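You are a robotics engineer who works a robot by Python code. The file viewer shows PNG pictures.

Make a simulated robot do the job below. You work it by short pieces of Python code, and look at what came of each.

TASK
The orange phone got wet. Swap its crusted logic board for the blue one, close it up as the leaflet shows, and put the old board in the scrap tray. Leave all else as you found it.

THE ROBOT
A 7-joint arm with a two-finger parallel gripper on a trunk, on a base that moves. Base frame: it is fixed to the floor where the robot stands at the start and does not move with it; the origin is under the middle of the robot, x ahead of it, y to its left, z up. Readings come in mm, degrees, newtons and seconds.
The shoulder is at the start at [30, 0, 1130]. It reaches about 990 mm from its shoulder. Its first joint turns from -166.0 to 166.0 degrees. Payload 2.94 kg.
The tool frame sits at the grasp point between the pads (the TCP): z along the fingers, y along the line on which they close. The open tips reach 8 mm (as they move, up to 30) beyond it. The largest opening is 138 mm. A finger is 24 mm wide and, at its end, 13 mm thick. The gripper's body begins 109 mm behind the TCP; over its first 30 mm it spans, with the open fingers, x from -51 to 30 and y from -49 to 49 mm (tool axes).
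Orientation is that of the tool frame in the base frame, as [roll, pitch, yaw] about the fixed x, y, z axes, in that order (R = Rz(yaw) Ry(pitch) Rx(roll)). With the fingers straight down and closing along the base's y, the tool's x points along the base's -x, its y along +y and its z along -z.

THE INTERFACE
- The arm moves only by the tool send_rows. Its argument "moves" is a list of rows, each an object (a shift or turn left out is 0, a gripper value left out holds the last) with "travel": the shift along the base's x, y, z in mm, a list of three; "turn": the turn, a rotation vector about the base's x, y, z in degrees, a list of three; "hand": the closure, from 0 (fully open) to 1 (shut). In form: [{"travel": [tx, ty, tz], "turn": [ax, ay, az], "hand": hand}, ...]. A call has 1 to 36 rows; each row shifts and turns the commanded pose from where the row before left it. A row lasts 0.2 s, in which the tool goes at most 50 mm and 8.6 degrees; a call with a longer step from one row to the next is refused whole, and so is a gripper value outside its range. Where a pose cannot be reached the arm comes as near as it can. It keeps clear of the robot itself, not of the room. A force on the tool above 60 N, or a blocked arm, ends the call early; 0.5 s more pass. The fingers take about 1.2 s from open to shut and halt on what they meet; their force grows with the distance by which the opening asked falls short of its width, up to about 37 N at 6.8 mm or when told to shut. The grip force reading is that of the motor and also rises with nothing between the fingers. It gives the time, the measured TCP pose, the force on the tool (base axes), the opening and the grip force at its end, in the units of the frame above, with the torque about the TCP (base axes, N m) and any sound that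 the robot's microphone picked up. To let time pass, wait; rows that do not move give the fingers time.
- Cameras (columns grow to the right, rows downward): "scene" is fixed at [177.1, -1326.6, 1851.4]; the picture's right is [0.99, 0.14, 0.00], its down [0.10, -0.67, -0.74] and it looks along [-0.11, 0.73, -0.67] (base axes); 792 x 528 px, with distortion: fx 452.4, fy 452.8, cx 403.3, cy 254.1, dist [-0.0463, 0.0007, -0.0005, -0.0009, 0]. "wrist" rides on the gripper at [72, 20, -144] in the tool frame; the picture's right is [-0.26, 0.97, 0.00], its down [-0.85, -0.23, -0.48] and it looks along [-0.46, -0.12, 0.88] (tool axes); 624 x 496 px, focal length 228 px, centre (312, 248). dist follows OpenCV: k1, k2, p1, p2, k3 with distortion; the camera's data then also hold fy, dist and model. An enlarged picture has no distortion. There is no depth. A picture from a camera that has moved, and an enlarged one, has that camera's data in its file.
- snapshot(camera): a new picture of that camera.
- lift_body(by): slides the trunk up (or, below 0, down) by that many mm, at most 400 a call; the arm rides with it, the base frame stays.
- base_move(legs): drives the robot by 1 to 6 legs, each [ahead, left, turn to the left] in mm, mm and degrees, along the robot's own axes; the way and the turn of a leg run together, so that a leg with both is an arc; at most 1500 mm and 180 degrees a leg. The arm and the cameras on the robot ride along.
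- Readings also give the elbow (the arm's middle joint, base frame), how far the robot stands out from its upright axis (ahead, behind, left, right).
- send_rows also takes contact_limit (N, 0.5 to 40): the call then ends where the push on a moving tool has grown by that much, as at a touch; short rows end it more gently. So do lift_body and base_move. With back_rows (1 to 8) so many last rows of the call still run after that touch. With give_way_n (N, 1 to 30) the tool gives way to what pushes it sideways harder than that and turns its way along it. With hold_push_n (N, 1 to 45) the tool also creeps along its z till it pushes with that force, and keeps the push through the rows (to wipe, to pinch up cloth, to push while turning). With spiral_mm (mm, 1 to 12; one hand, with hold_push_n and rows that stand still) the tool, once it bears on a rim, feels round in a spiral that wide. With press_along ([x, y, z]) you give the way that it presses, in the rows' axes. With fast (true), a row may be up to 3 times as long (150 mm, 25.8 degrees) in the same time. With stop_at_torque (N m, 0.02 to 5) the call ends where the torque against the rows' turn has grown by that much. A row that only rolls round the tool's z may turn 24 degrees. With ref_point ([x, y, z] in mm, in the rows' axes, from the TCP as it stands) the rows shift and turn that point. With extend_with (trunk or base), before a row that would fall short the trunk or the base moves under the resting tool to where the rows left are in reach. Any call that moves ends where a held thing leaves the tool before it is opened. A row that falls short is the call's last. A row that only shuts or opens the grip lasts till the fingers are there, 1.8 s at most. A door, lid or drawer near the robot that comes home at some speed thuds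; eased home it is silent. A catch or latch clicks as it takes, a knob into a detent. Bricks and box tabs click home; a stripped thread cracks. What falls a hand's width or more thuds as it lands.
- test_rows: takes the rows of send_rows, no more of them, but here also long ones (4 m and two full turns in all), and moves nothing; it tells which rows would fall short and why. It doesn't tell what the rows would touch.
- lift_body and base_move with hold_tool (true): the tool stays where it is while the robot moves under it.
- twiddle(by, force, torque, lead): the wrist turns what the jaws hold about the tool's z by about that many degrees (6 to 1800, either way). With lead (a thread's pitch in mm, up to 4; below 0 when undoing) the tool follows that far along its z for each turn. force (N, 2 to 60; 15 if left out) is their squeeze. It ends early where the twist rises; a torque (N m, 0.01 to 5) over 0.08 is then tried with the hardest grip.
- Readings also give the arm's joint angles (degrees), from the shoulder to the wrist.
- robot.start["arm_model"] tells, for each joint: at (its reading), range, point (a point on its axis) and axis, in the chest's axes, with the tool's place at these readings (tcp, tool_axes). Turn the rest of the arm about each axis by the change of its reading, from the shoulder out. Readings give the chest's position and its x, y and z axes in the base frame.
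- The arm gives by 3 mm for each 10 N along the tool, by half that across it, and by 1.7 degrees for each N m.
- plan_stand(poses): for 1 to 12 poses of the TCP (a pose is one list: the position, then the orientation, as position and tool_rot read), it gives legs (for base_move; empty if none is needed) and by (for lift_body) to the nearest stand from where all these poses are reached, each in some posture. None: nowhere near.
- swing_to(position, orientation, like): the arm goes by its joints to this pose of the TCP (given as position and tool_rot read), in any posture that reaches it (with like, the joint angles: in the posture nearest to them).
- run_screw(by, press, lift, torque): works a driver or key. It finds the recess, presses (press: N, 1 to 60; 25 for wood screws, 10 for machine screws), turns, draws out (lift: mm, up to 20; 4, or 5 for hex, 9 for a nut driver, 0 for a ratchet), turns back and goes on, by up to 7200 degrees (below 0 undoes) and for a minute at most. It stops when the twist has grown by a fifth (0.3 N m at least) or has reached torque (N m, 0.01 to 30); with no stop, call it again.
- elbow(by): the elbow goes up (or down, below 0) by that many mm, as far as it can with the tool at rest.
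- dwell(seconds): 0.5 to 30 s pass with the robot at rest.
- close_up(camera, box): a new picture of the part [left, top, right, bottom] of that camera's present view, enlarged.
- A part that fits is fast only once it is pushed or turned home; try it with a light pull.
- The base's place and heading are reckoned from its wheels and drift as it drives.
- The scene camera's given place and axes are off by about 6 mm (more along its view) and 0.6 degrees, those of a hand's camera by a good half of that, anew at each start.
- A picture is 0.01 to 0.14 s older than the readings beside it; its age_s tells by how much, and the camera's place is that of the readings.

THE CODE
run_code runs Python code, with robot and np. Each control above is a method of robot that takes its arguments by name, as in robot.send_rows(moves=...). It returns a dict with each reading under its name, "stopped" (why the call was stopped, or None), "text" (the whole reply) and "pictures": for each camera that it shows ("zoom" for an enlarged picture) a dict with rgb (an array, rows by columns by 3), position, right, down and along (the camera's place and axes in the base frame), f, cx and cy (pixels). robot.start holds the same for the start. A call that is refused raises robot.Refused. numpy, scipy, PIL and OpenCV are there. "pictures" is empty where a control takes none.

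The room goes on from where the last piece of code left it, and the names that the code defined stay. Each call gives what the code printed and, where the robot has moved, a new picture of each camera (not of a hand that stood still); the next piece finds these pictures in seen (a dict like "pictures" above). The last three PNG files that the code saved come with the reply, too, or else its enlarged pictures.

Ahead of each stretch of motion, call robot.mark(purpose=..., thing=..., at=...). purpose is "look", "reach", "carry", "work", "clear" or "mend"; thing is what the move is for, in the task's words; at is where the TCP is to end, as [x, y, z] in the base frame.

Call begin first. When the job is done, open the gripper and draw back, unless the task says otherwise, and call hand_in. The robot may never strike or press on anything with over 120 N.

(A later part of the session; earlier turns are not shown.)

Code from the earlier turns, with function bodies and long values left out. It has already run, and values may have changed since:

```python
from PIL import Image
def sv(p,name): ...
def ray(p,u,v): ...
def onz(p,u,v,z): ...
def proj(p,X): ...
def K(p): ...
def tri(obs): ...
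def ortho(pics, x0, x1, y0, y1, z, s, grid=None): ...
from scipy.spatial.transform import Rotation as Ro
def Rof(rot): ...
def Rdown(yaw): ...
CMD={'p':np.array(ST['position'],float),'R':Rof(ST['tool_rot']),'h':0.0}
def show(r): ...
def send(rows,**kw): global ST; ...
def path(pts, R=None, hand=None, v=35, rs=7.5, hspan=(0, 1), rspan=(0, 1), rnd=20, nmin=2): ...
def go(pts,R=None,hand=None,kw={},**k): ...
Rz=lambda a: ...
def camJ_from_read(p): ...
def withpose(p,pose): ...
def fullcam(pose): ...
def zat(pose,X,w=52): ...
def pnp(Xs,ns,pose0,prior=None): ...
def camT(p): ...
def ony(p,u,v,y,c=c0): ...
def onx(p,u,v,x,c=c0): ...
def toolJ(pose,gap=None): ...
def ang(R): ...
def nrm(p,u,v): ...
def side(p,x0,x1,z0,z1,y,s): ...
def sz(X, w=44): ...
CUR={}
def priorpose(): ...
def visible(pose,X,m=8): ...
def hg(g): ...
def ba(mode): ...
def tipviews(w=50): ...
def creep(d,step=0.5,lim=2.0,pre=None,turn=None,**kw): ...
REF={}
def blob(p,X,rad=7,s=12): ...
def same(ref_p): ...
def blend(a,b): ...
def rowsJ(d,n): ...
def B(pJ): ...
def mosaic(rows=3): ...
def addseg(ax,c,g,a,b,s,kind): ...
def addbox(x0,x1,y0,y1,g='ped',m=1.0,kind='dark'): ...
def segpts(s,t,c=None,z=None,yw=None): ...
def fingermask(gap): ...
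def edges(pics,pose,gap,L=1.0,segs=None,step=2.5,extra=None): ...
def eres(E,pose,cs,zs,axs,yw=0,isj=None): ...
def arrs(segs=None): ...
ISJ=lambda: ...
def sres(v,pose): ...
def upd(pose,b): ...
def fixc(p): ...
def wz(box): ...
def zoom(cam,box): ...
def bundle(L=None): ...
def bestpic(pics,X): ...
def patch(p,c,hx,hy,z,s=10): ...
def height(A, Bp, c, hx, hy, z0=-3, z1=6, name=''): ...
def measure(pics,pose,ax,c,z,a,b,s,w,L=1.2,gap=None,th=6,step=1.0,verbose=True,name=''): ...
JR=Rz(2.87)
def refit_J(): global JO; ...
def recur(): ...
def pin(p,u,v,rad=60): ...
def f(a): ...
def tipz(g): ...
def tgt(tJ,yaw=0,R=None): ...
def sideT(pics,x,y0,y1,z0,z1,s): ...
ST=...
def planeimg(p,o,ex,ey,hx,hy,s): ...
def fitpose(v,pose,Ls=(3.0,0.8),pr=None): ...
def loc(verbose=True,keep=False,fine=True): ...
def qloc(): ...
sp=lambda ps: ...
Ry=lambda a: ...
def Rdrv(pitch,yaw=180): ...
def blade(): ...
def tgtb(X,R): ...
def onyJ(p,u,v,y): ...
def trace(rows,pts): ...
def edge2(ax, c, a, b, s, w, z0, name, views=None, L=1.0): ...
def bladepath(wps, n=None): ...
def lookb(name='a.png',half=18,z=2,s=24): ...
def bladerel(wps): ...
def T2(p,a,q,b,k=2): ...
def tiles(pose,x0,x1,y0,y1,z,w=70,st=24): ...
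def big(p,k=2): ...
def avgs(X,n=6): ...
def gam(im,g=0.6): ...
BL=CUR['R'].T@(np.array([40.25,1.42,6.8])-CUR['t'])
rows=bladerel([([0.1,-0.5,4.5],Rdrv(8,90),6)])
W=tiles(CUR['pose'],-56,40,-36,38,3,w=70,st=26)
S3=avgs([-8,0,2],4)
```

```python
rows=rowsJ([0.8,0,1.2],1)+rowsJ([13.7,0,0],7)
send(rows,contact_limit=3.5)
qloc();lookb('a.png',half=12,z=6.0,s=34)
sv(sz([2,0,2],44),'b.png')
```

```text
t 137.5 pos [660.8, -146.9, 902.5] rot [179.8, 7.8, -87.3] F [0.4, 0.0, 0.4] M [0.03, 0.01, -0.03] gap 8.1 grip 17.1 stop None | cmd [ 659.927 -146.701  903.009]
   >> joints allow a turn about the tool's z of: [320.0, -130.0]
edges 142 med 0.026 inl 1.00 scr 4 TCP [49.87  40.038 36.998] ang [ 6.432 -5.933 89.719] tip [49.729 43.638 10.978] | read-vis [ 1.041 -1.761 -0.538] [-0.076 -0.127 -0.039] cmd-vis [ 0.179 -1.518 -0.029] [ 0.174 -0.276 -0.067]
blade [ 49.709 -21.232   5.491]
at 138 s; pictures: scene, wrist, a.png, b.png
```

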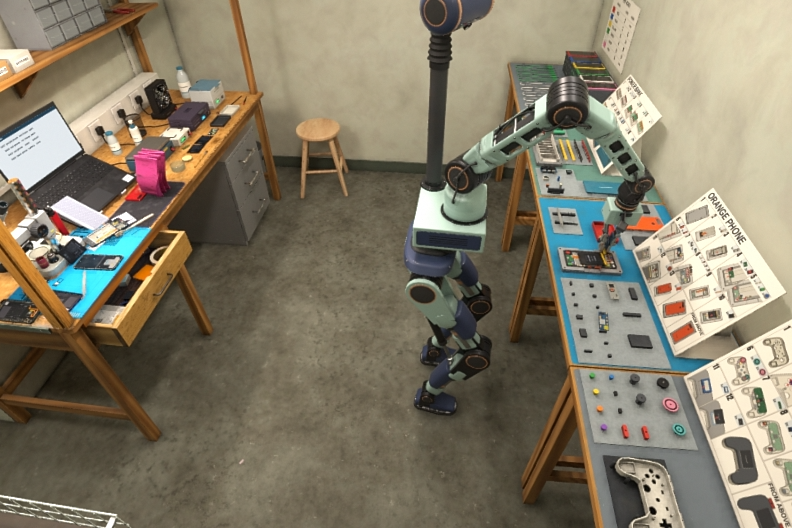

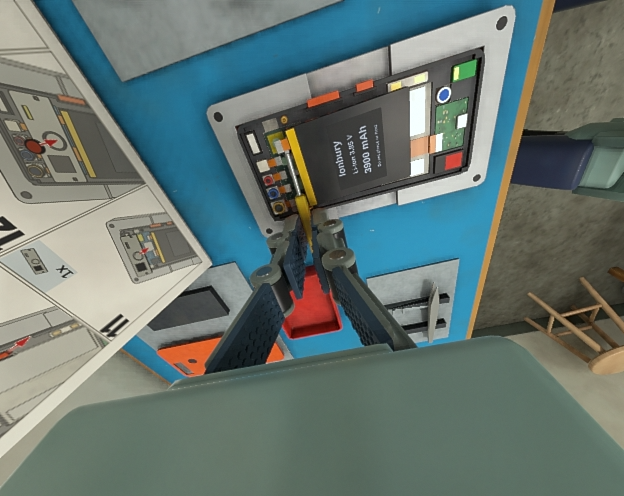

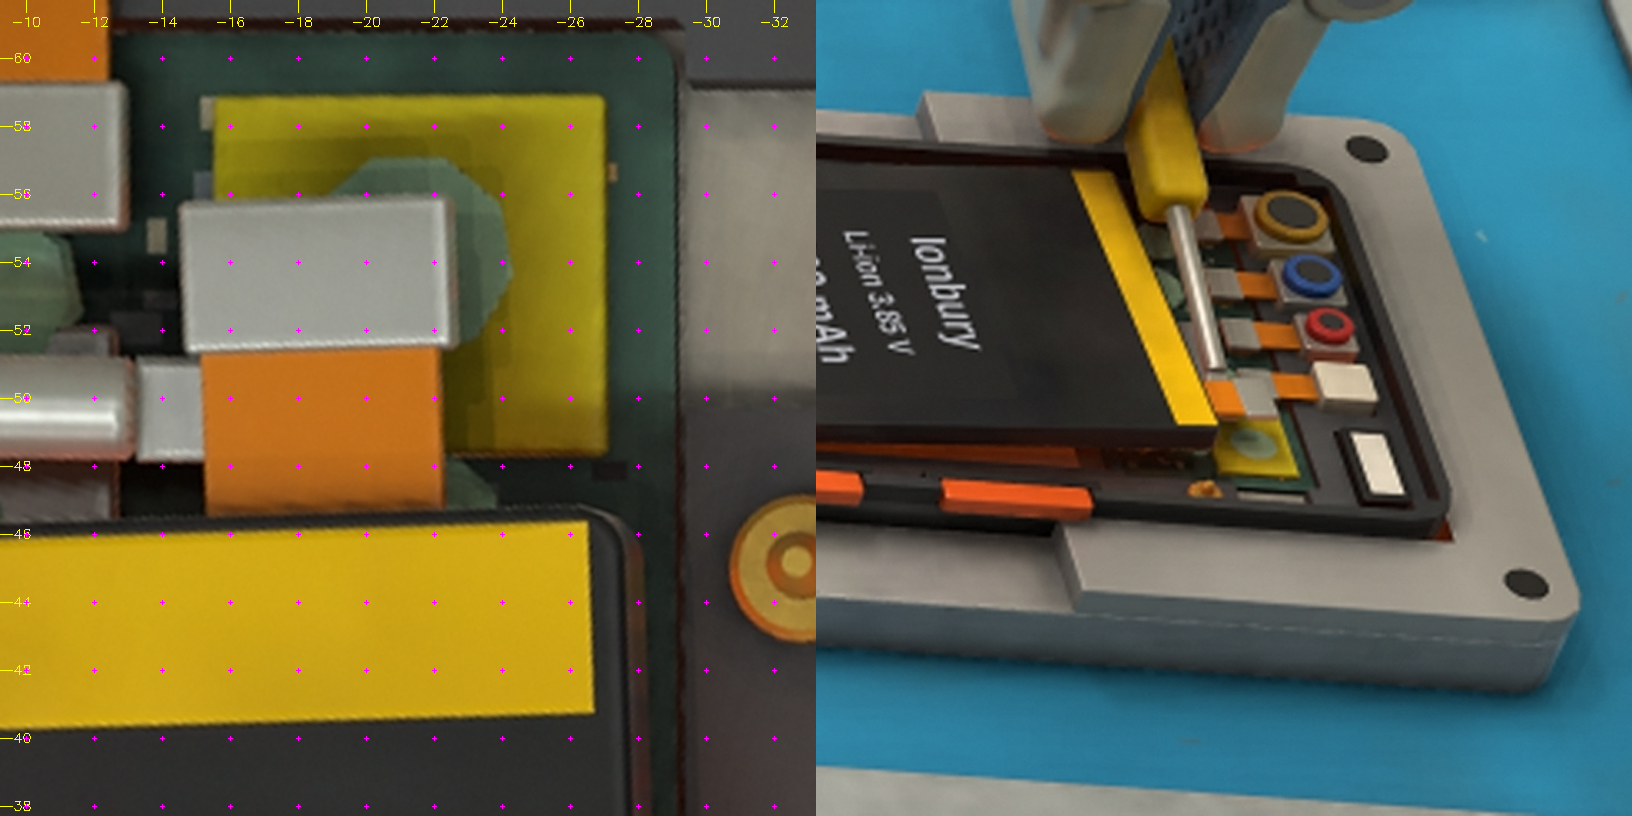

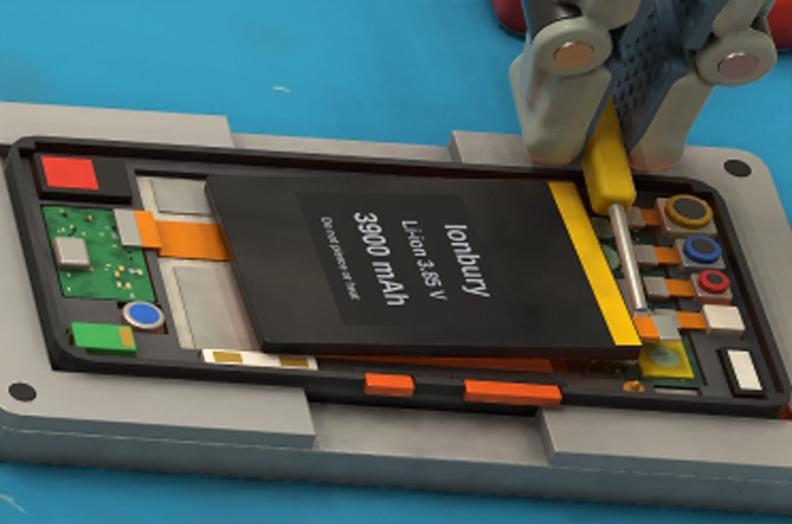

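```python
S4=sz([10,130,-13],110)
Image.fromarray(ortho([S4],-100,130,30,300,-13,4,20)).save('a.png')
```

```text
at 138 s; pictures: a.png
```

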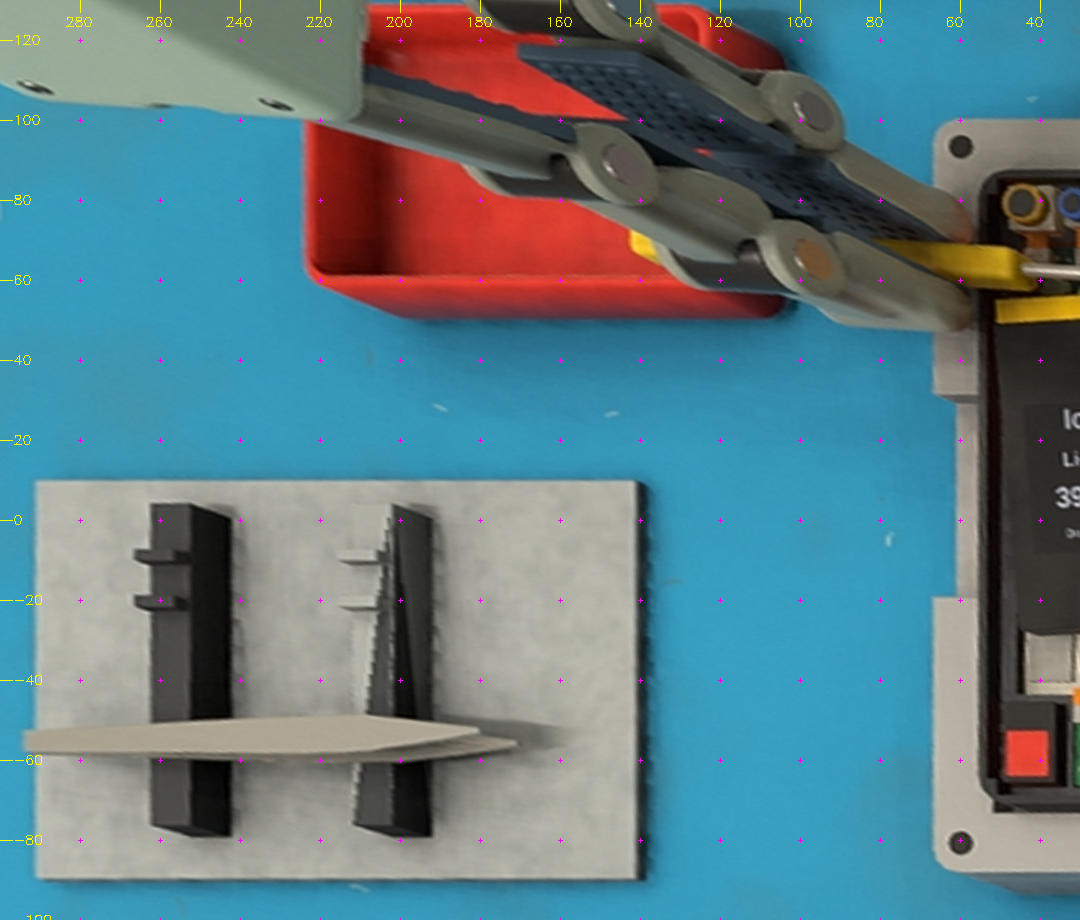

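```python
robot.mark(purpose='clear',thing='battery',at=(CMD['p']+JR@np.array([0,14,8])).tolist())
rows=bladerel([([-0.2,0,-3.7],Rdrv(14,90),4),([0,8,1.2],None,3),([0,6,5],None,2)])
send(rows)
b=blade()+np.array([-0.2,14,2.5])
CUR['t']=CUR['t']+JR.T@sum(np.array(m['travel']) for m in rows)
p,R=tgtb([22,58,-6],Rdrv(0,90))
robot.mark(purpose='carry',thing='flat driver',at=(p-[0,0,3]).tolist())
rows=path([CMD['p']+JR@np.array([-4,30,6]),p+[0,0,24],p],R,v=20,rnd=16,rspan=(0.1,0.7))
print(np.round(trace(rows,[BL,BL-[118,0,0]]),1))
send(rows)
qloc();print(blade())
sv(sz([20,60,-5],70),'b.png')
```

```text
t 139.7 pos [659.0, -135.2, 911.4] rot [179.9, 14.0, -87.3] F [0.1, -0.2, -0.9] M [0.01, -0.02, -0.04] gap 8.1 grip 17.2 stop None | cmd [ 659.204 -136.372  911.73 ]
   >> joints allow a turn about the tool's z of: [320.0, -120.0]
[[ 49.2  -4.5   8.7  49.6 110.   37.2]
 [ 47.7   5.2  13.   48.1 120.7  37.3]
 [ 44.   18.5  18.5  44.3 135.3  34.8]
 [ 36.1  32.7  20.3  36.5 150.5  27.9]
 [ 27.3  47.1  19.6  27.7 165.1  21. ]
 [ 22.1  56.2   9.6  22.5 174.2   9.7]
 [ 22.   56.5  -1.8  22.3 174.5  -1.7]
 [ 22.   56.5  -6.1  22.3 174.5  -6. ]]
t 141.7 pos [627.4, -64.5, 883.7] rot [-179.8, 0.1, -87.3] F [-0.7, -0.1, 0.4] M [-0.02, -0.05, 0.0] gap 8.1 grip 16.3 stop None | cmd [627.809 -65.236 882.826]
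   >> joints allow a turn about the tool's z of: [310.0, -140.0]
edges 86 med 0.026 inl 1.00 scr 2 TCP [ 21.525 122.99   16.318] ang [ 0.057 -0.195 89.765] tip [ 21.565 123.064  -9.95 ] | read-vis [ 0.153 -0.744  1.342] [-0.061 -0.112  0.065] cmd-vis [ 0.525 -1.499  0.468] [-0.11   0.138  0.065]
[21.423 58.045 -6.679]
at 142 s; pictures: scene, wrist, b.png
```

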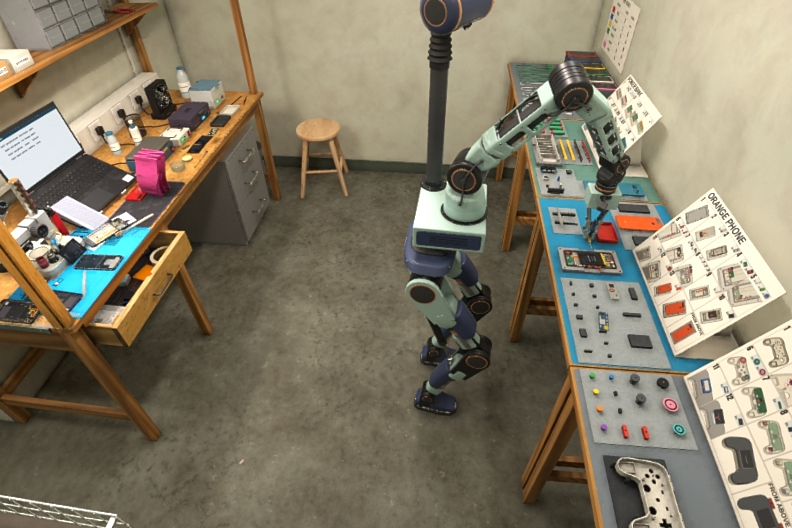

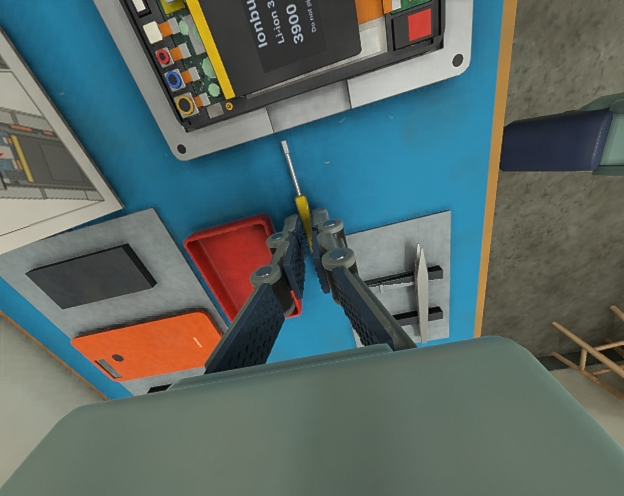

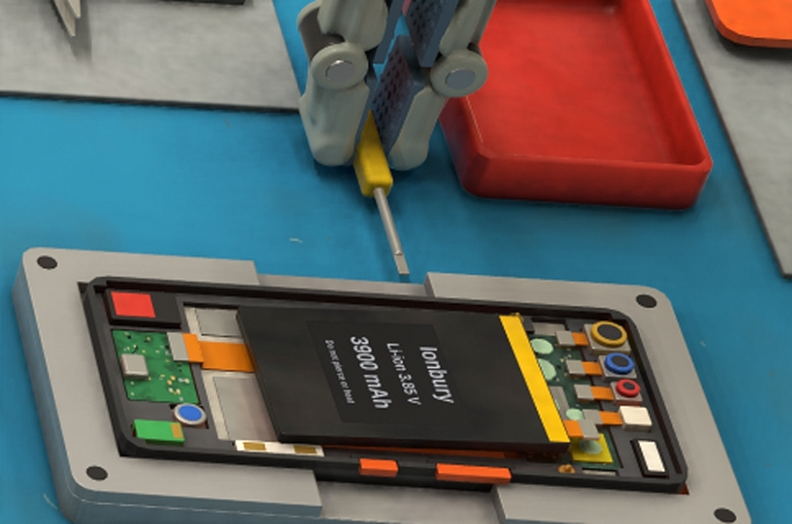

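```python
send(rowsJ([0,0,-1.4],1)+rowsJ([0,0,-3.0],6),contact_limit=3)
qloc();print(blade())
S3=avgs([5,0,2],4)
W=tiles(CUR['pose'],-56,64,-36,38,3,w=80,st=30)
a=ortho(W,-56,64,-38,38,4.0,11,5);b=ortho([S3],-56,64,-38,38,4.0,11,5)
Image.fromarray(gam(np.hstack([a,b]),0.7)).save('a.png');print(CUR['pose'][0])
```

```text
t 144.0 pos [626.9, -64.6, 878.2] rot [-179.8, 0.0, -87.3] F [0.0, 0.9, 1.0] M [-0.01, -0.05, 0.01] gap 8.1 grip 17.0 stop stopped in row 7: the force on the tool changed by as much as was asked; the commanded pose now lies on the row's line, as far along as the tool got | cmd [626.9 -64.6 878.2]
   >> joints allow a turn about the tool's z of: [310.0, -140.0]
   >> stopped in row 7: the force on the tool changed by as much as was asked; the commanded pose now lies on the row's line, as far along as the tool got
edges 85 med 0.022 inl 1.00 scr 2 TCP [ 21.315 122.394  11.993] ang [-0.007 -0.159 89.738] tip [ 21.364 122.439 -14.275] | read-vis [-0.141 -0.222  0.167] [-0.098 -0.094  0.092] cmd-vis [-0.141 -0.222  0.167] [-0.047  0.156  0.092]
[ 21.19   57.423 -10.932]
[ -0.297  53.79  156.612]
at 144 s; pictures: scene, wrist, a.png
```

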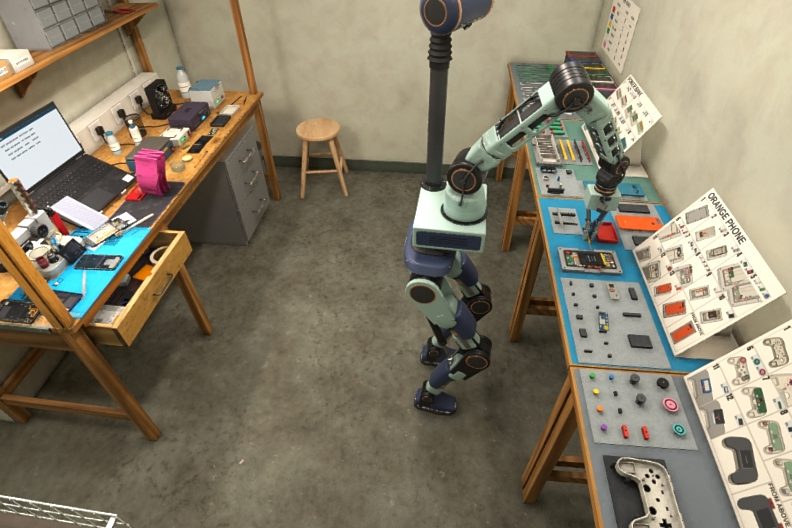

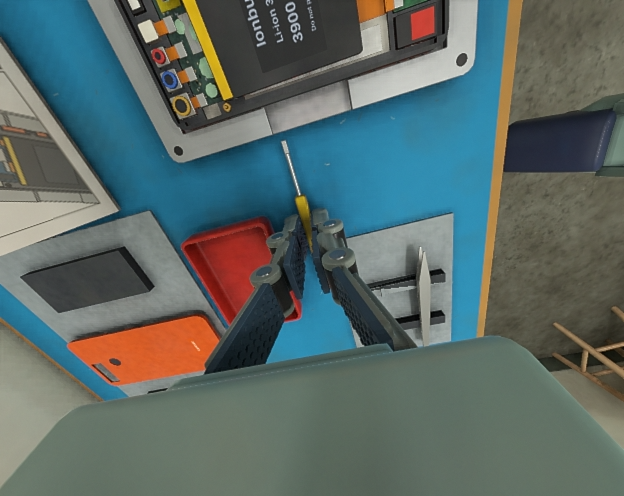

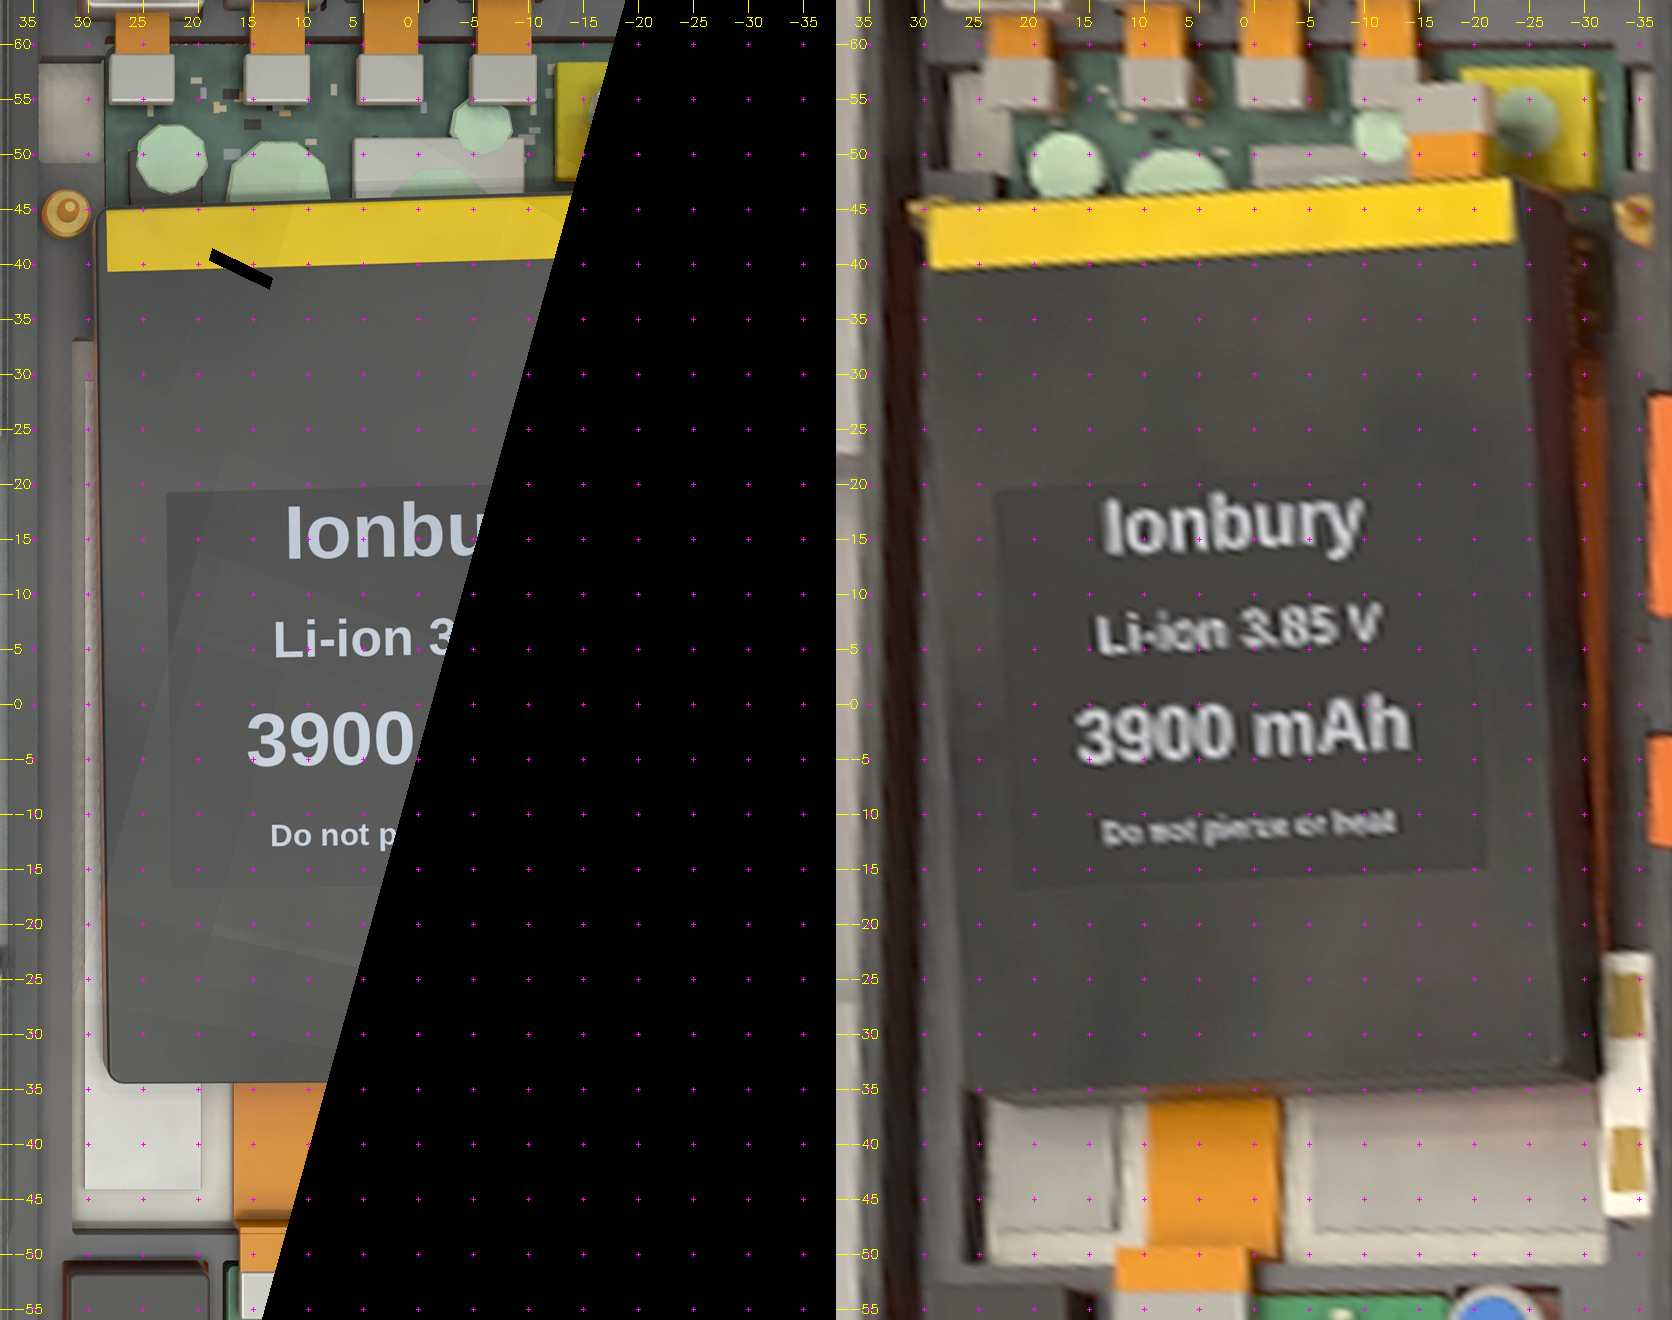

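```python
REF['driver_mat']=dict(t=CUR['t'].copy(),R=CUR['R'].copy(),cmd=CMD['p'].copy(),cR=CMD['R'].copy(),BL=BL.copy())
Rx=lambda a: Ro.from_euler('x',a,degrees=True).as_matrix()
Rz=lambda a: Ro.from_euler('z',a,degrees=True).as_matrix()
Rb=Rz(1.0)@Rx(-2.6)@Ry(-1.9);RtB=Rb@Rdown(90)
tB=np.array([6.3,-0.3,5.1])+Rb@np.array([0,0,21.8])
p,R=tgt(tB+Rb@np.array([0,0,7]),R=RtB)
robot.mark(purpose='clear',thing='flat driver',at=(CMD['p']+[0,0,30]).tolist())
send([{'travel':[0,0,0.6],'hand':hg(13)},{'travel':[0,0,0.8],'hand':hg(16)}])
robot.mark(purpose='reach',thing='battery',at=(p-[0,0,7]).tolist())
go([CMD['p']+[0,0,46],p+[0,0,16],p],R,hand=hg(84.5),hspan=(0.3,0.75),rspan=(0.3,0.8),v=22,rnd=22)
qloc()
W=tiles(CUR['pose'],-56,64,-36,38,3,w=80,st=30)
S3=avgs([5,0,2],2)
a=ortho(W,-56,64,-38,38,4.0,11,5);b=ortho([S3],-56,64,-38,38,4.0,11,5)
Image.fromarray(gam(np.hstack([a,b]),0.7)).save('a.png');print(CUR['pose'][0],tB)
```

```text
t 145.0 pos [626.9, -63.7, 879.7] rot [179.9, 0.0, -87.3] F [0.1, 0.0, -1.5] M [-0.01, -0.02, -0.02] gap 15.9 grip 0.0 stop None | cmd [626.9 -64.6 879.6]
   >> joints allow a turn about the tool's z of: [310.0, -140.0]
t 147.9 pos [616.9, -186.9, 901.5] rot [-178.0, -2.4, -86.5] F [-1.1, 0.2, -1.0] M [0.0, -0.03, 0.02] gap 84.3 grip 0.0 stop None | cmd [ 617.006 -186.654  900.062]
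   >> joints allow a turn about the tool's z of: [320.0, -130.0]
edges 93 med 0.018 inl 0.96 scr 0 TCP [ 5.428  0.504 34.335] ang [-3.494  0.416 90.703] tip [ 6.277 -0.561  9.702] | read-vis [-0.365  0.022  1.124] [ 0.098 -0.057 -0.053] cmd-vis [-0.247  0.263 -0.314] [-0.053  0.09   0.142]
[-19.752 -61.92  181.16 ] [ 5.56   0.676 26.866]
at 148 s; pictures: scene, wrist, a.png
```

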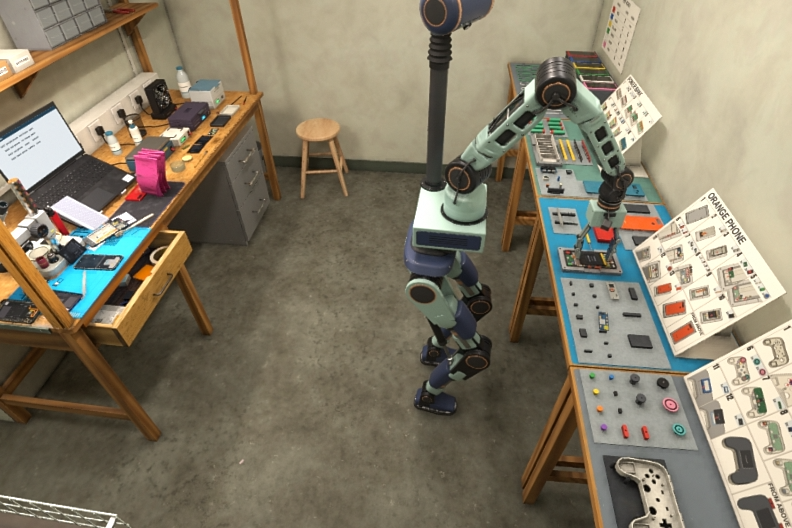

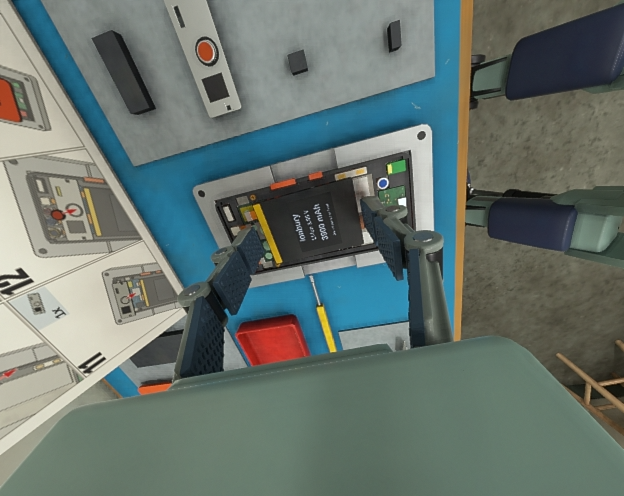

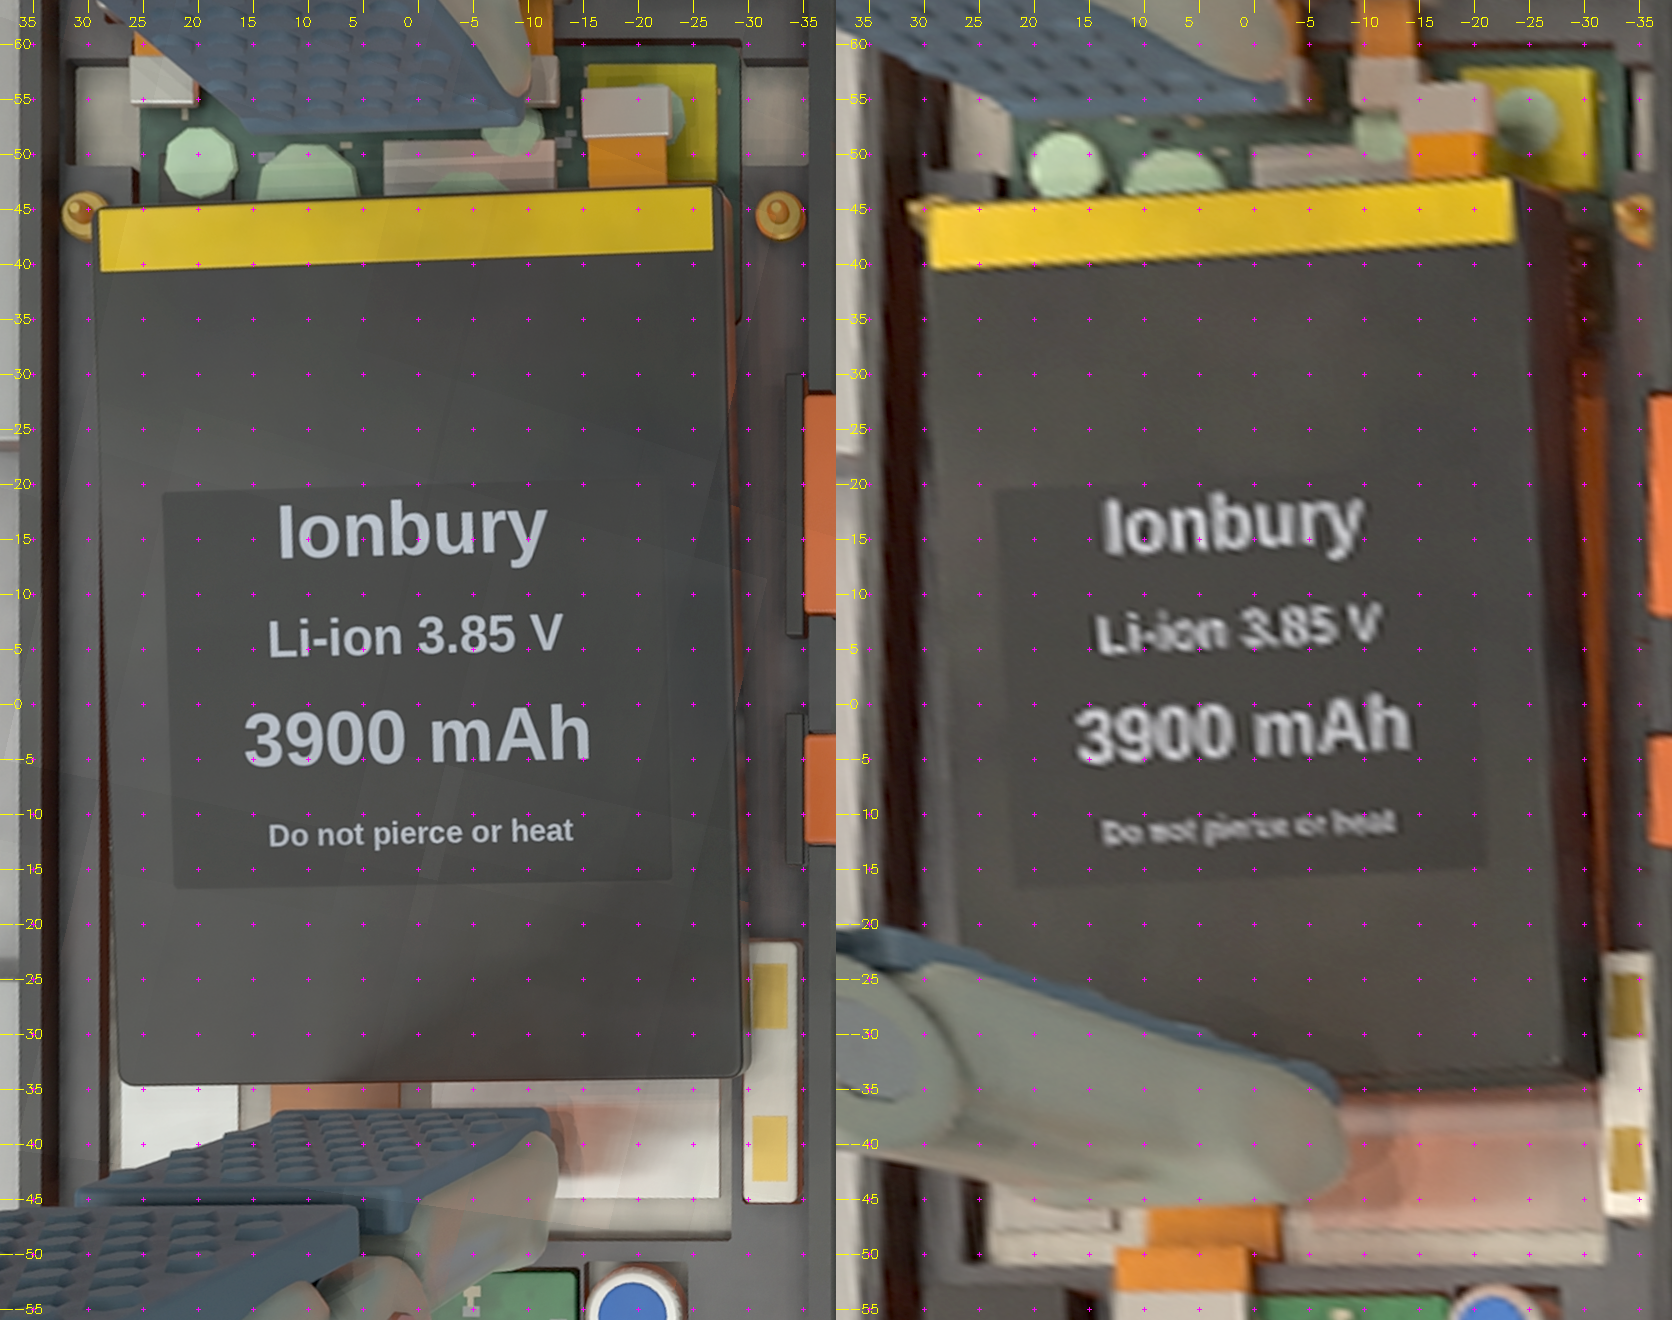

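```python
d=tB-CUR['t']+np.array([0,-0.3,0])
send(rowsJ(d*0.7,2)+rowsJ(d*0.3,2),contact_limit=4)
if not ST['stopped']:
    send([{'hand':hg(80)},{'hand':hg(76)},{},{}])
qloc()
Image.fromarray(tipviews(60)).save('a.png')
sv(sz([5,0,3],44),'b.png')
```

```text
t 149.1 pos [618.5, -186.1, 891.8] rot [-178.1, -2.5, -86.4] F [0.1, -0.2, -0.3] M [0.02, 0.04, -0.04] gap 84.3 grip 0.1 stop None | cmd [ 617.144 -186.775  892.592]
   >> joints allow a turn about the tool's z of: [320.0, -130.0]
t 150.5 pos [618.7, -186.0, 892.3] rot [-178.2, -2.5, -86.4] F [0.4, 0.1, 0.6] M [0.03, 0.03, -0.01] gap 80.1 grip 16.6 stop None | cmd [ 617.144 -186.775  892.592]
   >> mean force: [-0.08, 0.05, 0.26]
   >> joints allow a turn about the tool's z of: [320.0, -130.0]
edges 90 med 0.020 inl 0.94 scr 2 TCP [ 5.803  0.951 26.411] ang [-3.327  0.575 90.744] tip [ 6.585 -0.142  1.061] | read-vis [ 1.102  0.384 -0.152] [-0.008 -0.067  0.003] cmd-vis [-0.49  -0.312  0.141] [-0.057 -0.118  0.107]
at 151 s; pictures: scene, wrist, a.png, b.png
```

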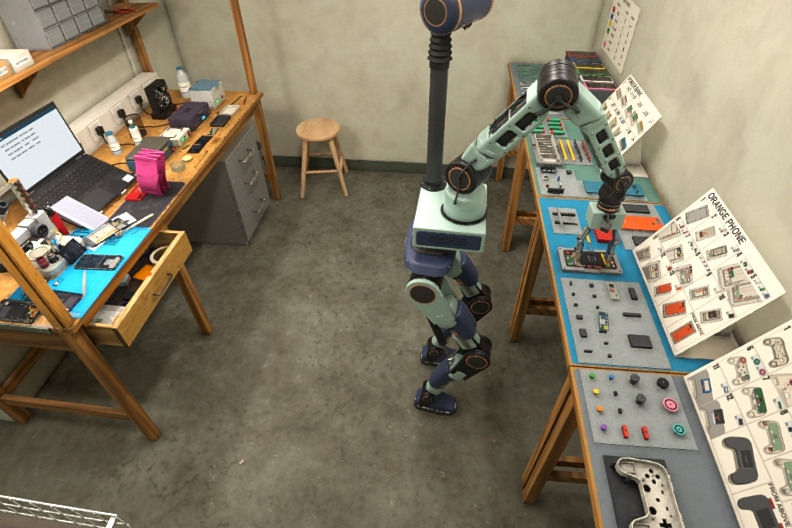

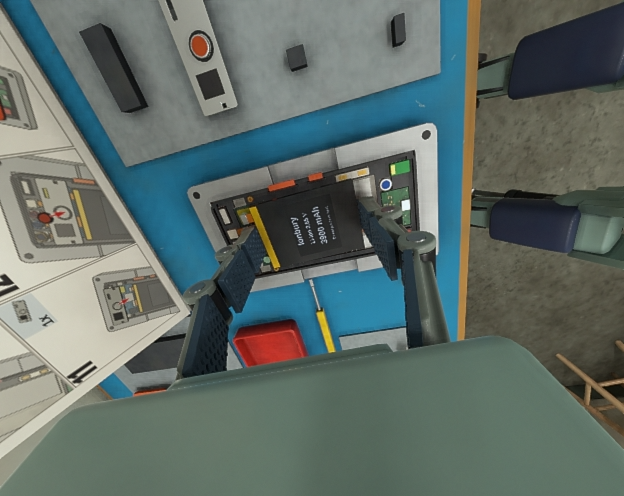

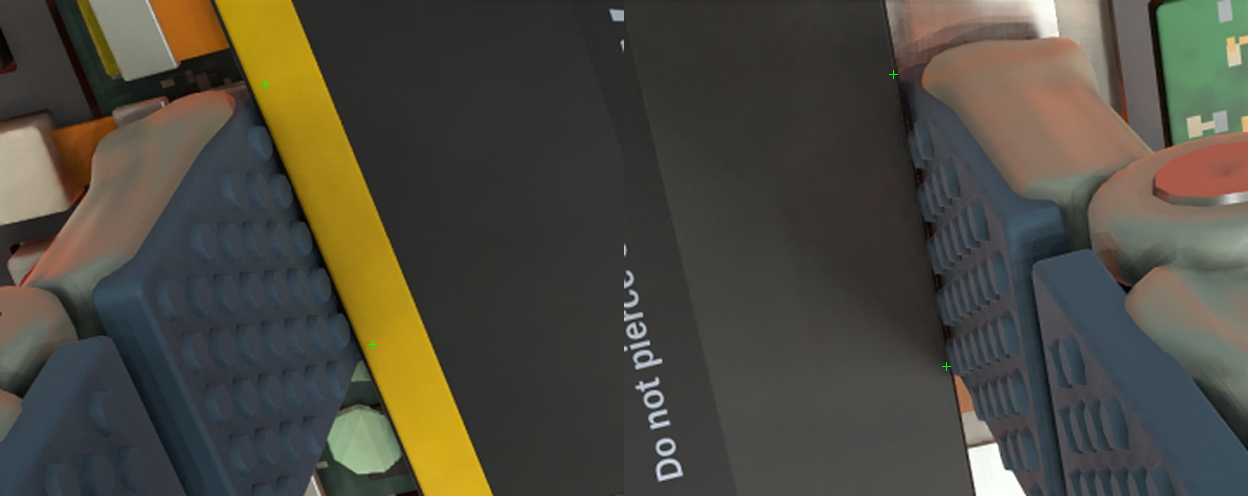

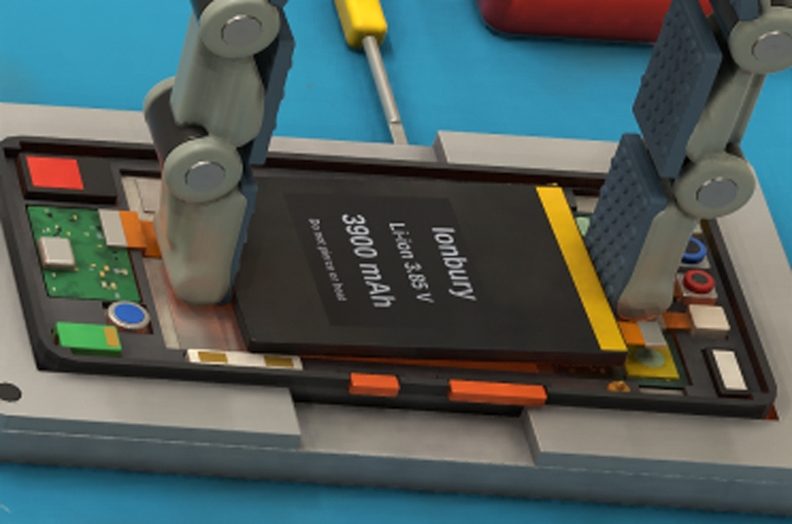

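```python
REF['batt']=dict(pics=[zat(CUR['pose'],X,60) for X in ([44,-18,6],[-25,0,4])])
p,R=tgt([77,-310,-3.9+3.5+21.3+4],90)
robot.mark(purpose='carry',thing='battery',at=(p-[0,0,4]).tolist())
rows=rowsJ([0,0,2],1)
CMDsave=CMD['p'].copy();CMD['p']=CMD['p']+[0,0,2]
rows+=path([CMD['p']+[0,0,30],p+[0,0,30],p],R,rspan=(0.2,0.7),v=36,rnd=26);CMD['p']=CMDsave
send(rows)
pr=priorpose();CUR['pose']=pr;recur();print(CUR['t'])
im=[blend(r['rgb'],same(r)['rgb']) for r in REF['batt']['pics']]
Image.fromarray(np.hstack(im)).save('a.png')
sv(sz([77,-310,0],60),'b.png')
s=sz([0,0,0],44);s['rgb']=big(s);sv(s,'c.png')
```

```text
t 154.3 pos [705.7, -494.4, 889.5] rot [179.9, -0.1, -87.1] F [0.4, -0.4, -0.4] M [-0.01, 0.01, -0.04] gap 80.1 grip 16.3 stop None | cmd [ 703.821 -493.771  891.081]
   >> joints allow a turn about the tool's z of: [330.0, -70.0]
[  78.355 -311.035   23.46 ]
at 154 s; pictures: scene, wrist, a.png, b.png, c.png
```

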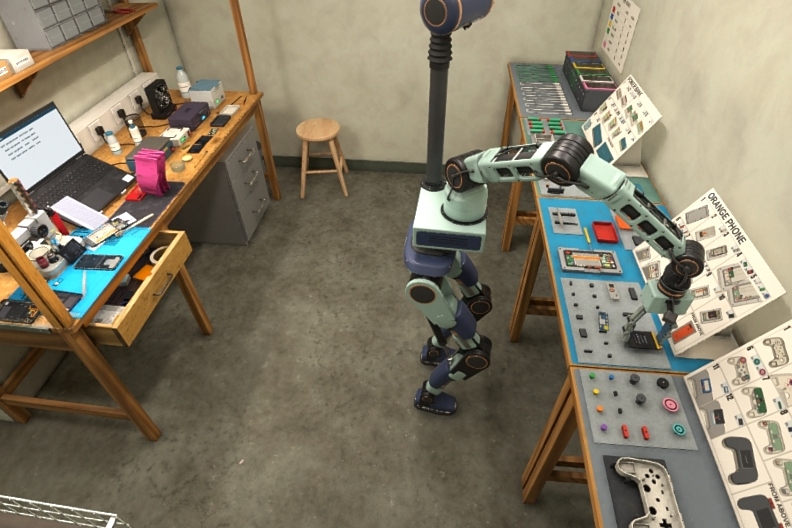

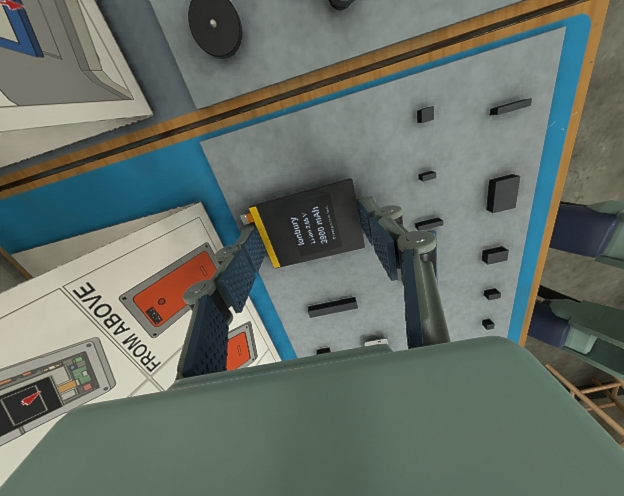

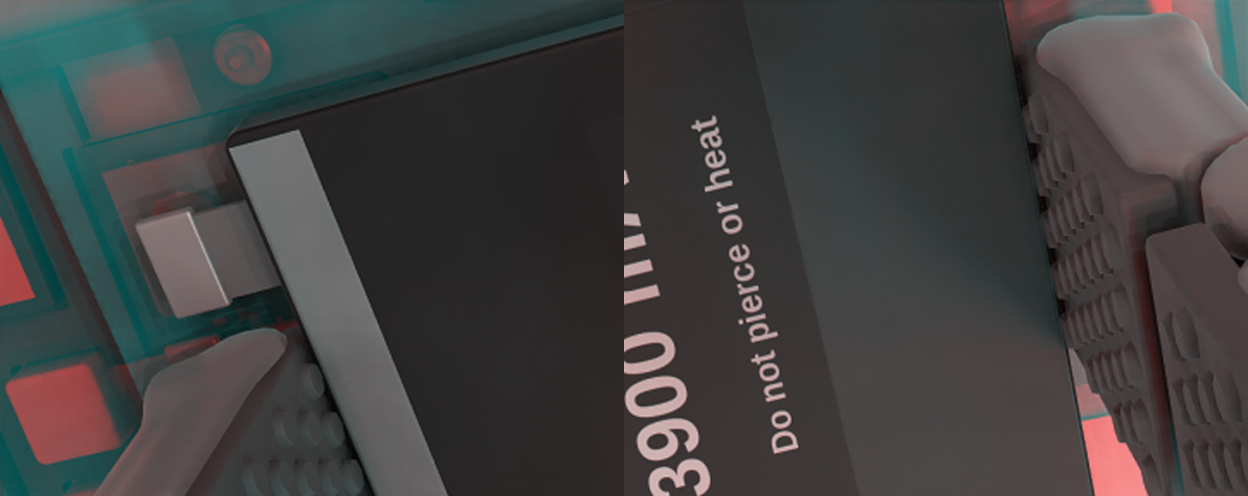

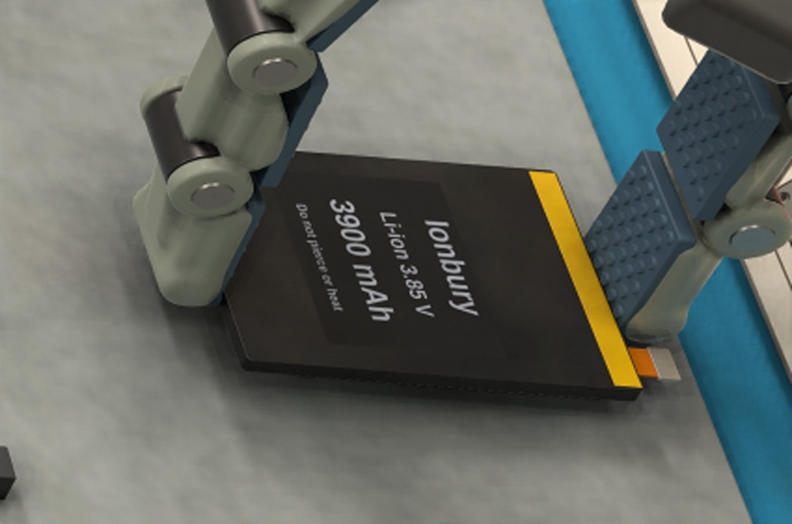

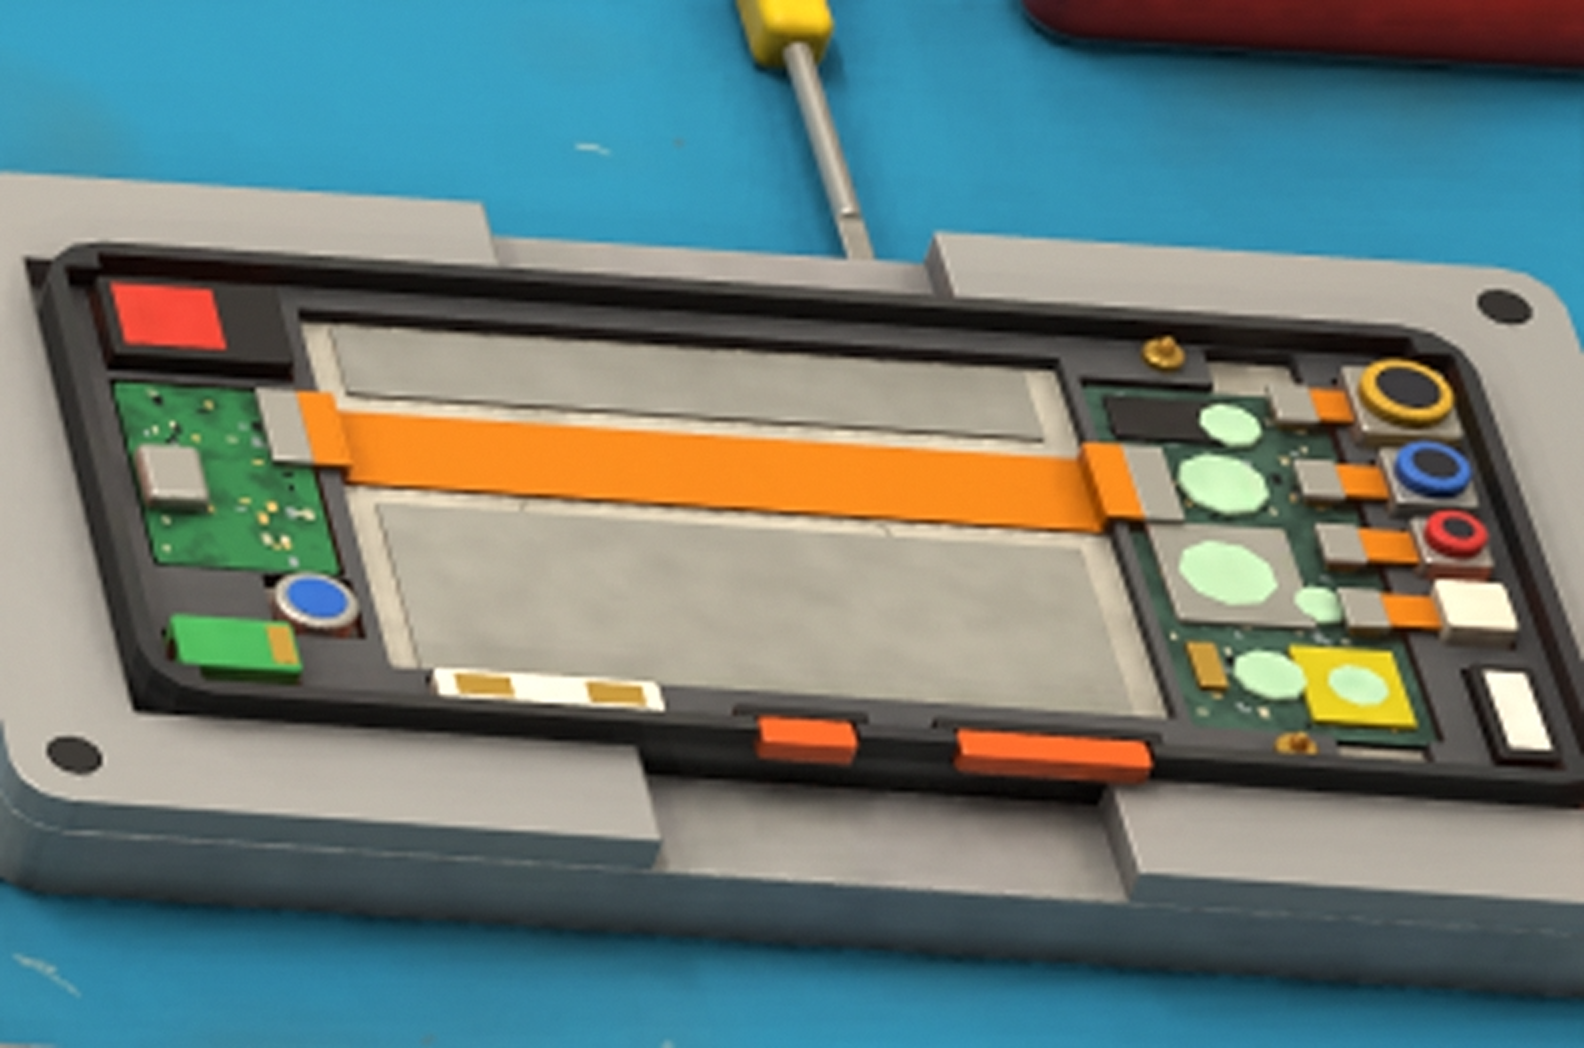

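```python
send(rowsJ([0,0,-1.5],1)+rowsJ([0,0,-4.0],8),contact_limit=3)
CUR['pose']=priorpose();recur();print(CUR['t'])
im=[blend(r['rgb'],same(r)['rgb']) for r in REF['batt']['pics']]
Image.fromarray(np.hstack(im)).save('a.png')
sv(sz([77,-310,0],60),'b.png')
S5=avgs([-8,0,0],6)
Image.fromarray(np.vstack([gam(side(S5,-62,-5,-6,12,3.7,30)),gam(side(S5,-8,49,-6,12,3.7,30))])).save('c.png')
```

```text
t 156.8 pos [704.2, -494.6, 885.8] rot [180.0, -0.3, -87.2] F [0.5, 0.3, 0.7] M [0.02, -0.06, -0.01] gap 80.1 grip 16.7 stop stopped in row 9: the force on the tool changed by as much as was asked; the commanded pose now lies on the row's line, as far along as the tool got | cmd [ 704.2 -494.6  885.8]
   >> joints allow a turn about the tool's z of: [330.0, -70.0]
   >> stopped in row 9: the force on the tool changed by as much as was asked; the commanded pose now lies on the row's line, as far along as the tool got
[  76.847 -311.159   19.76 ]
at 157 s; pictures: scene, wrist, a.png, b.png, c.png
```

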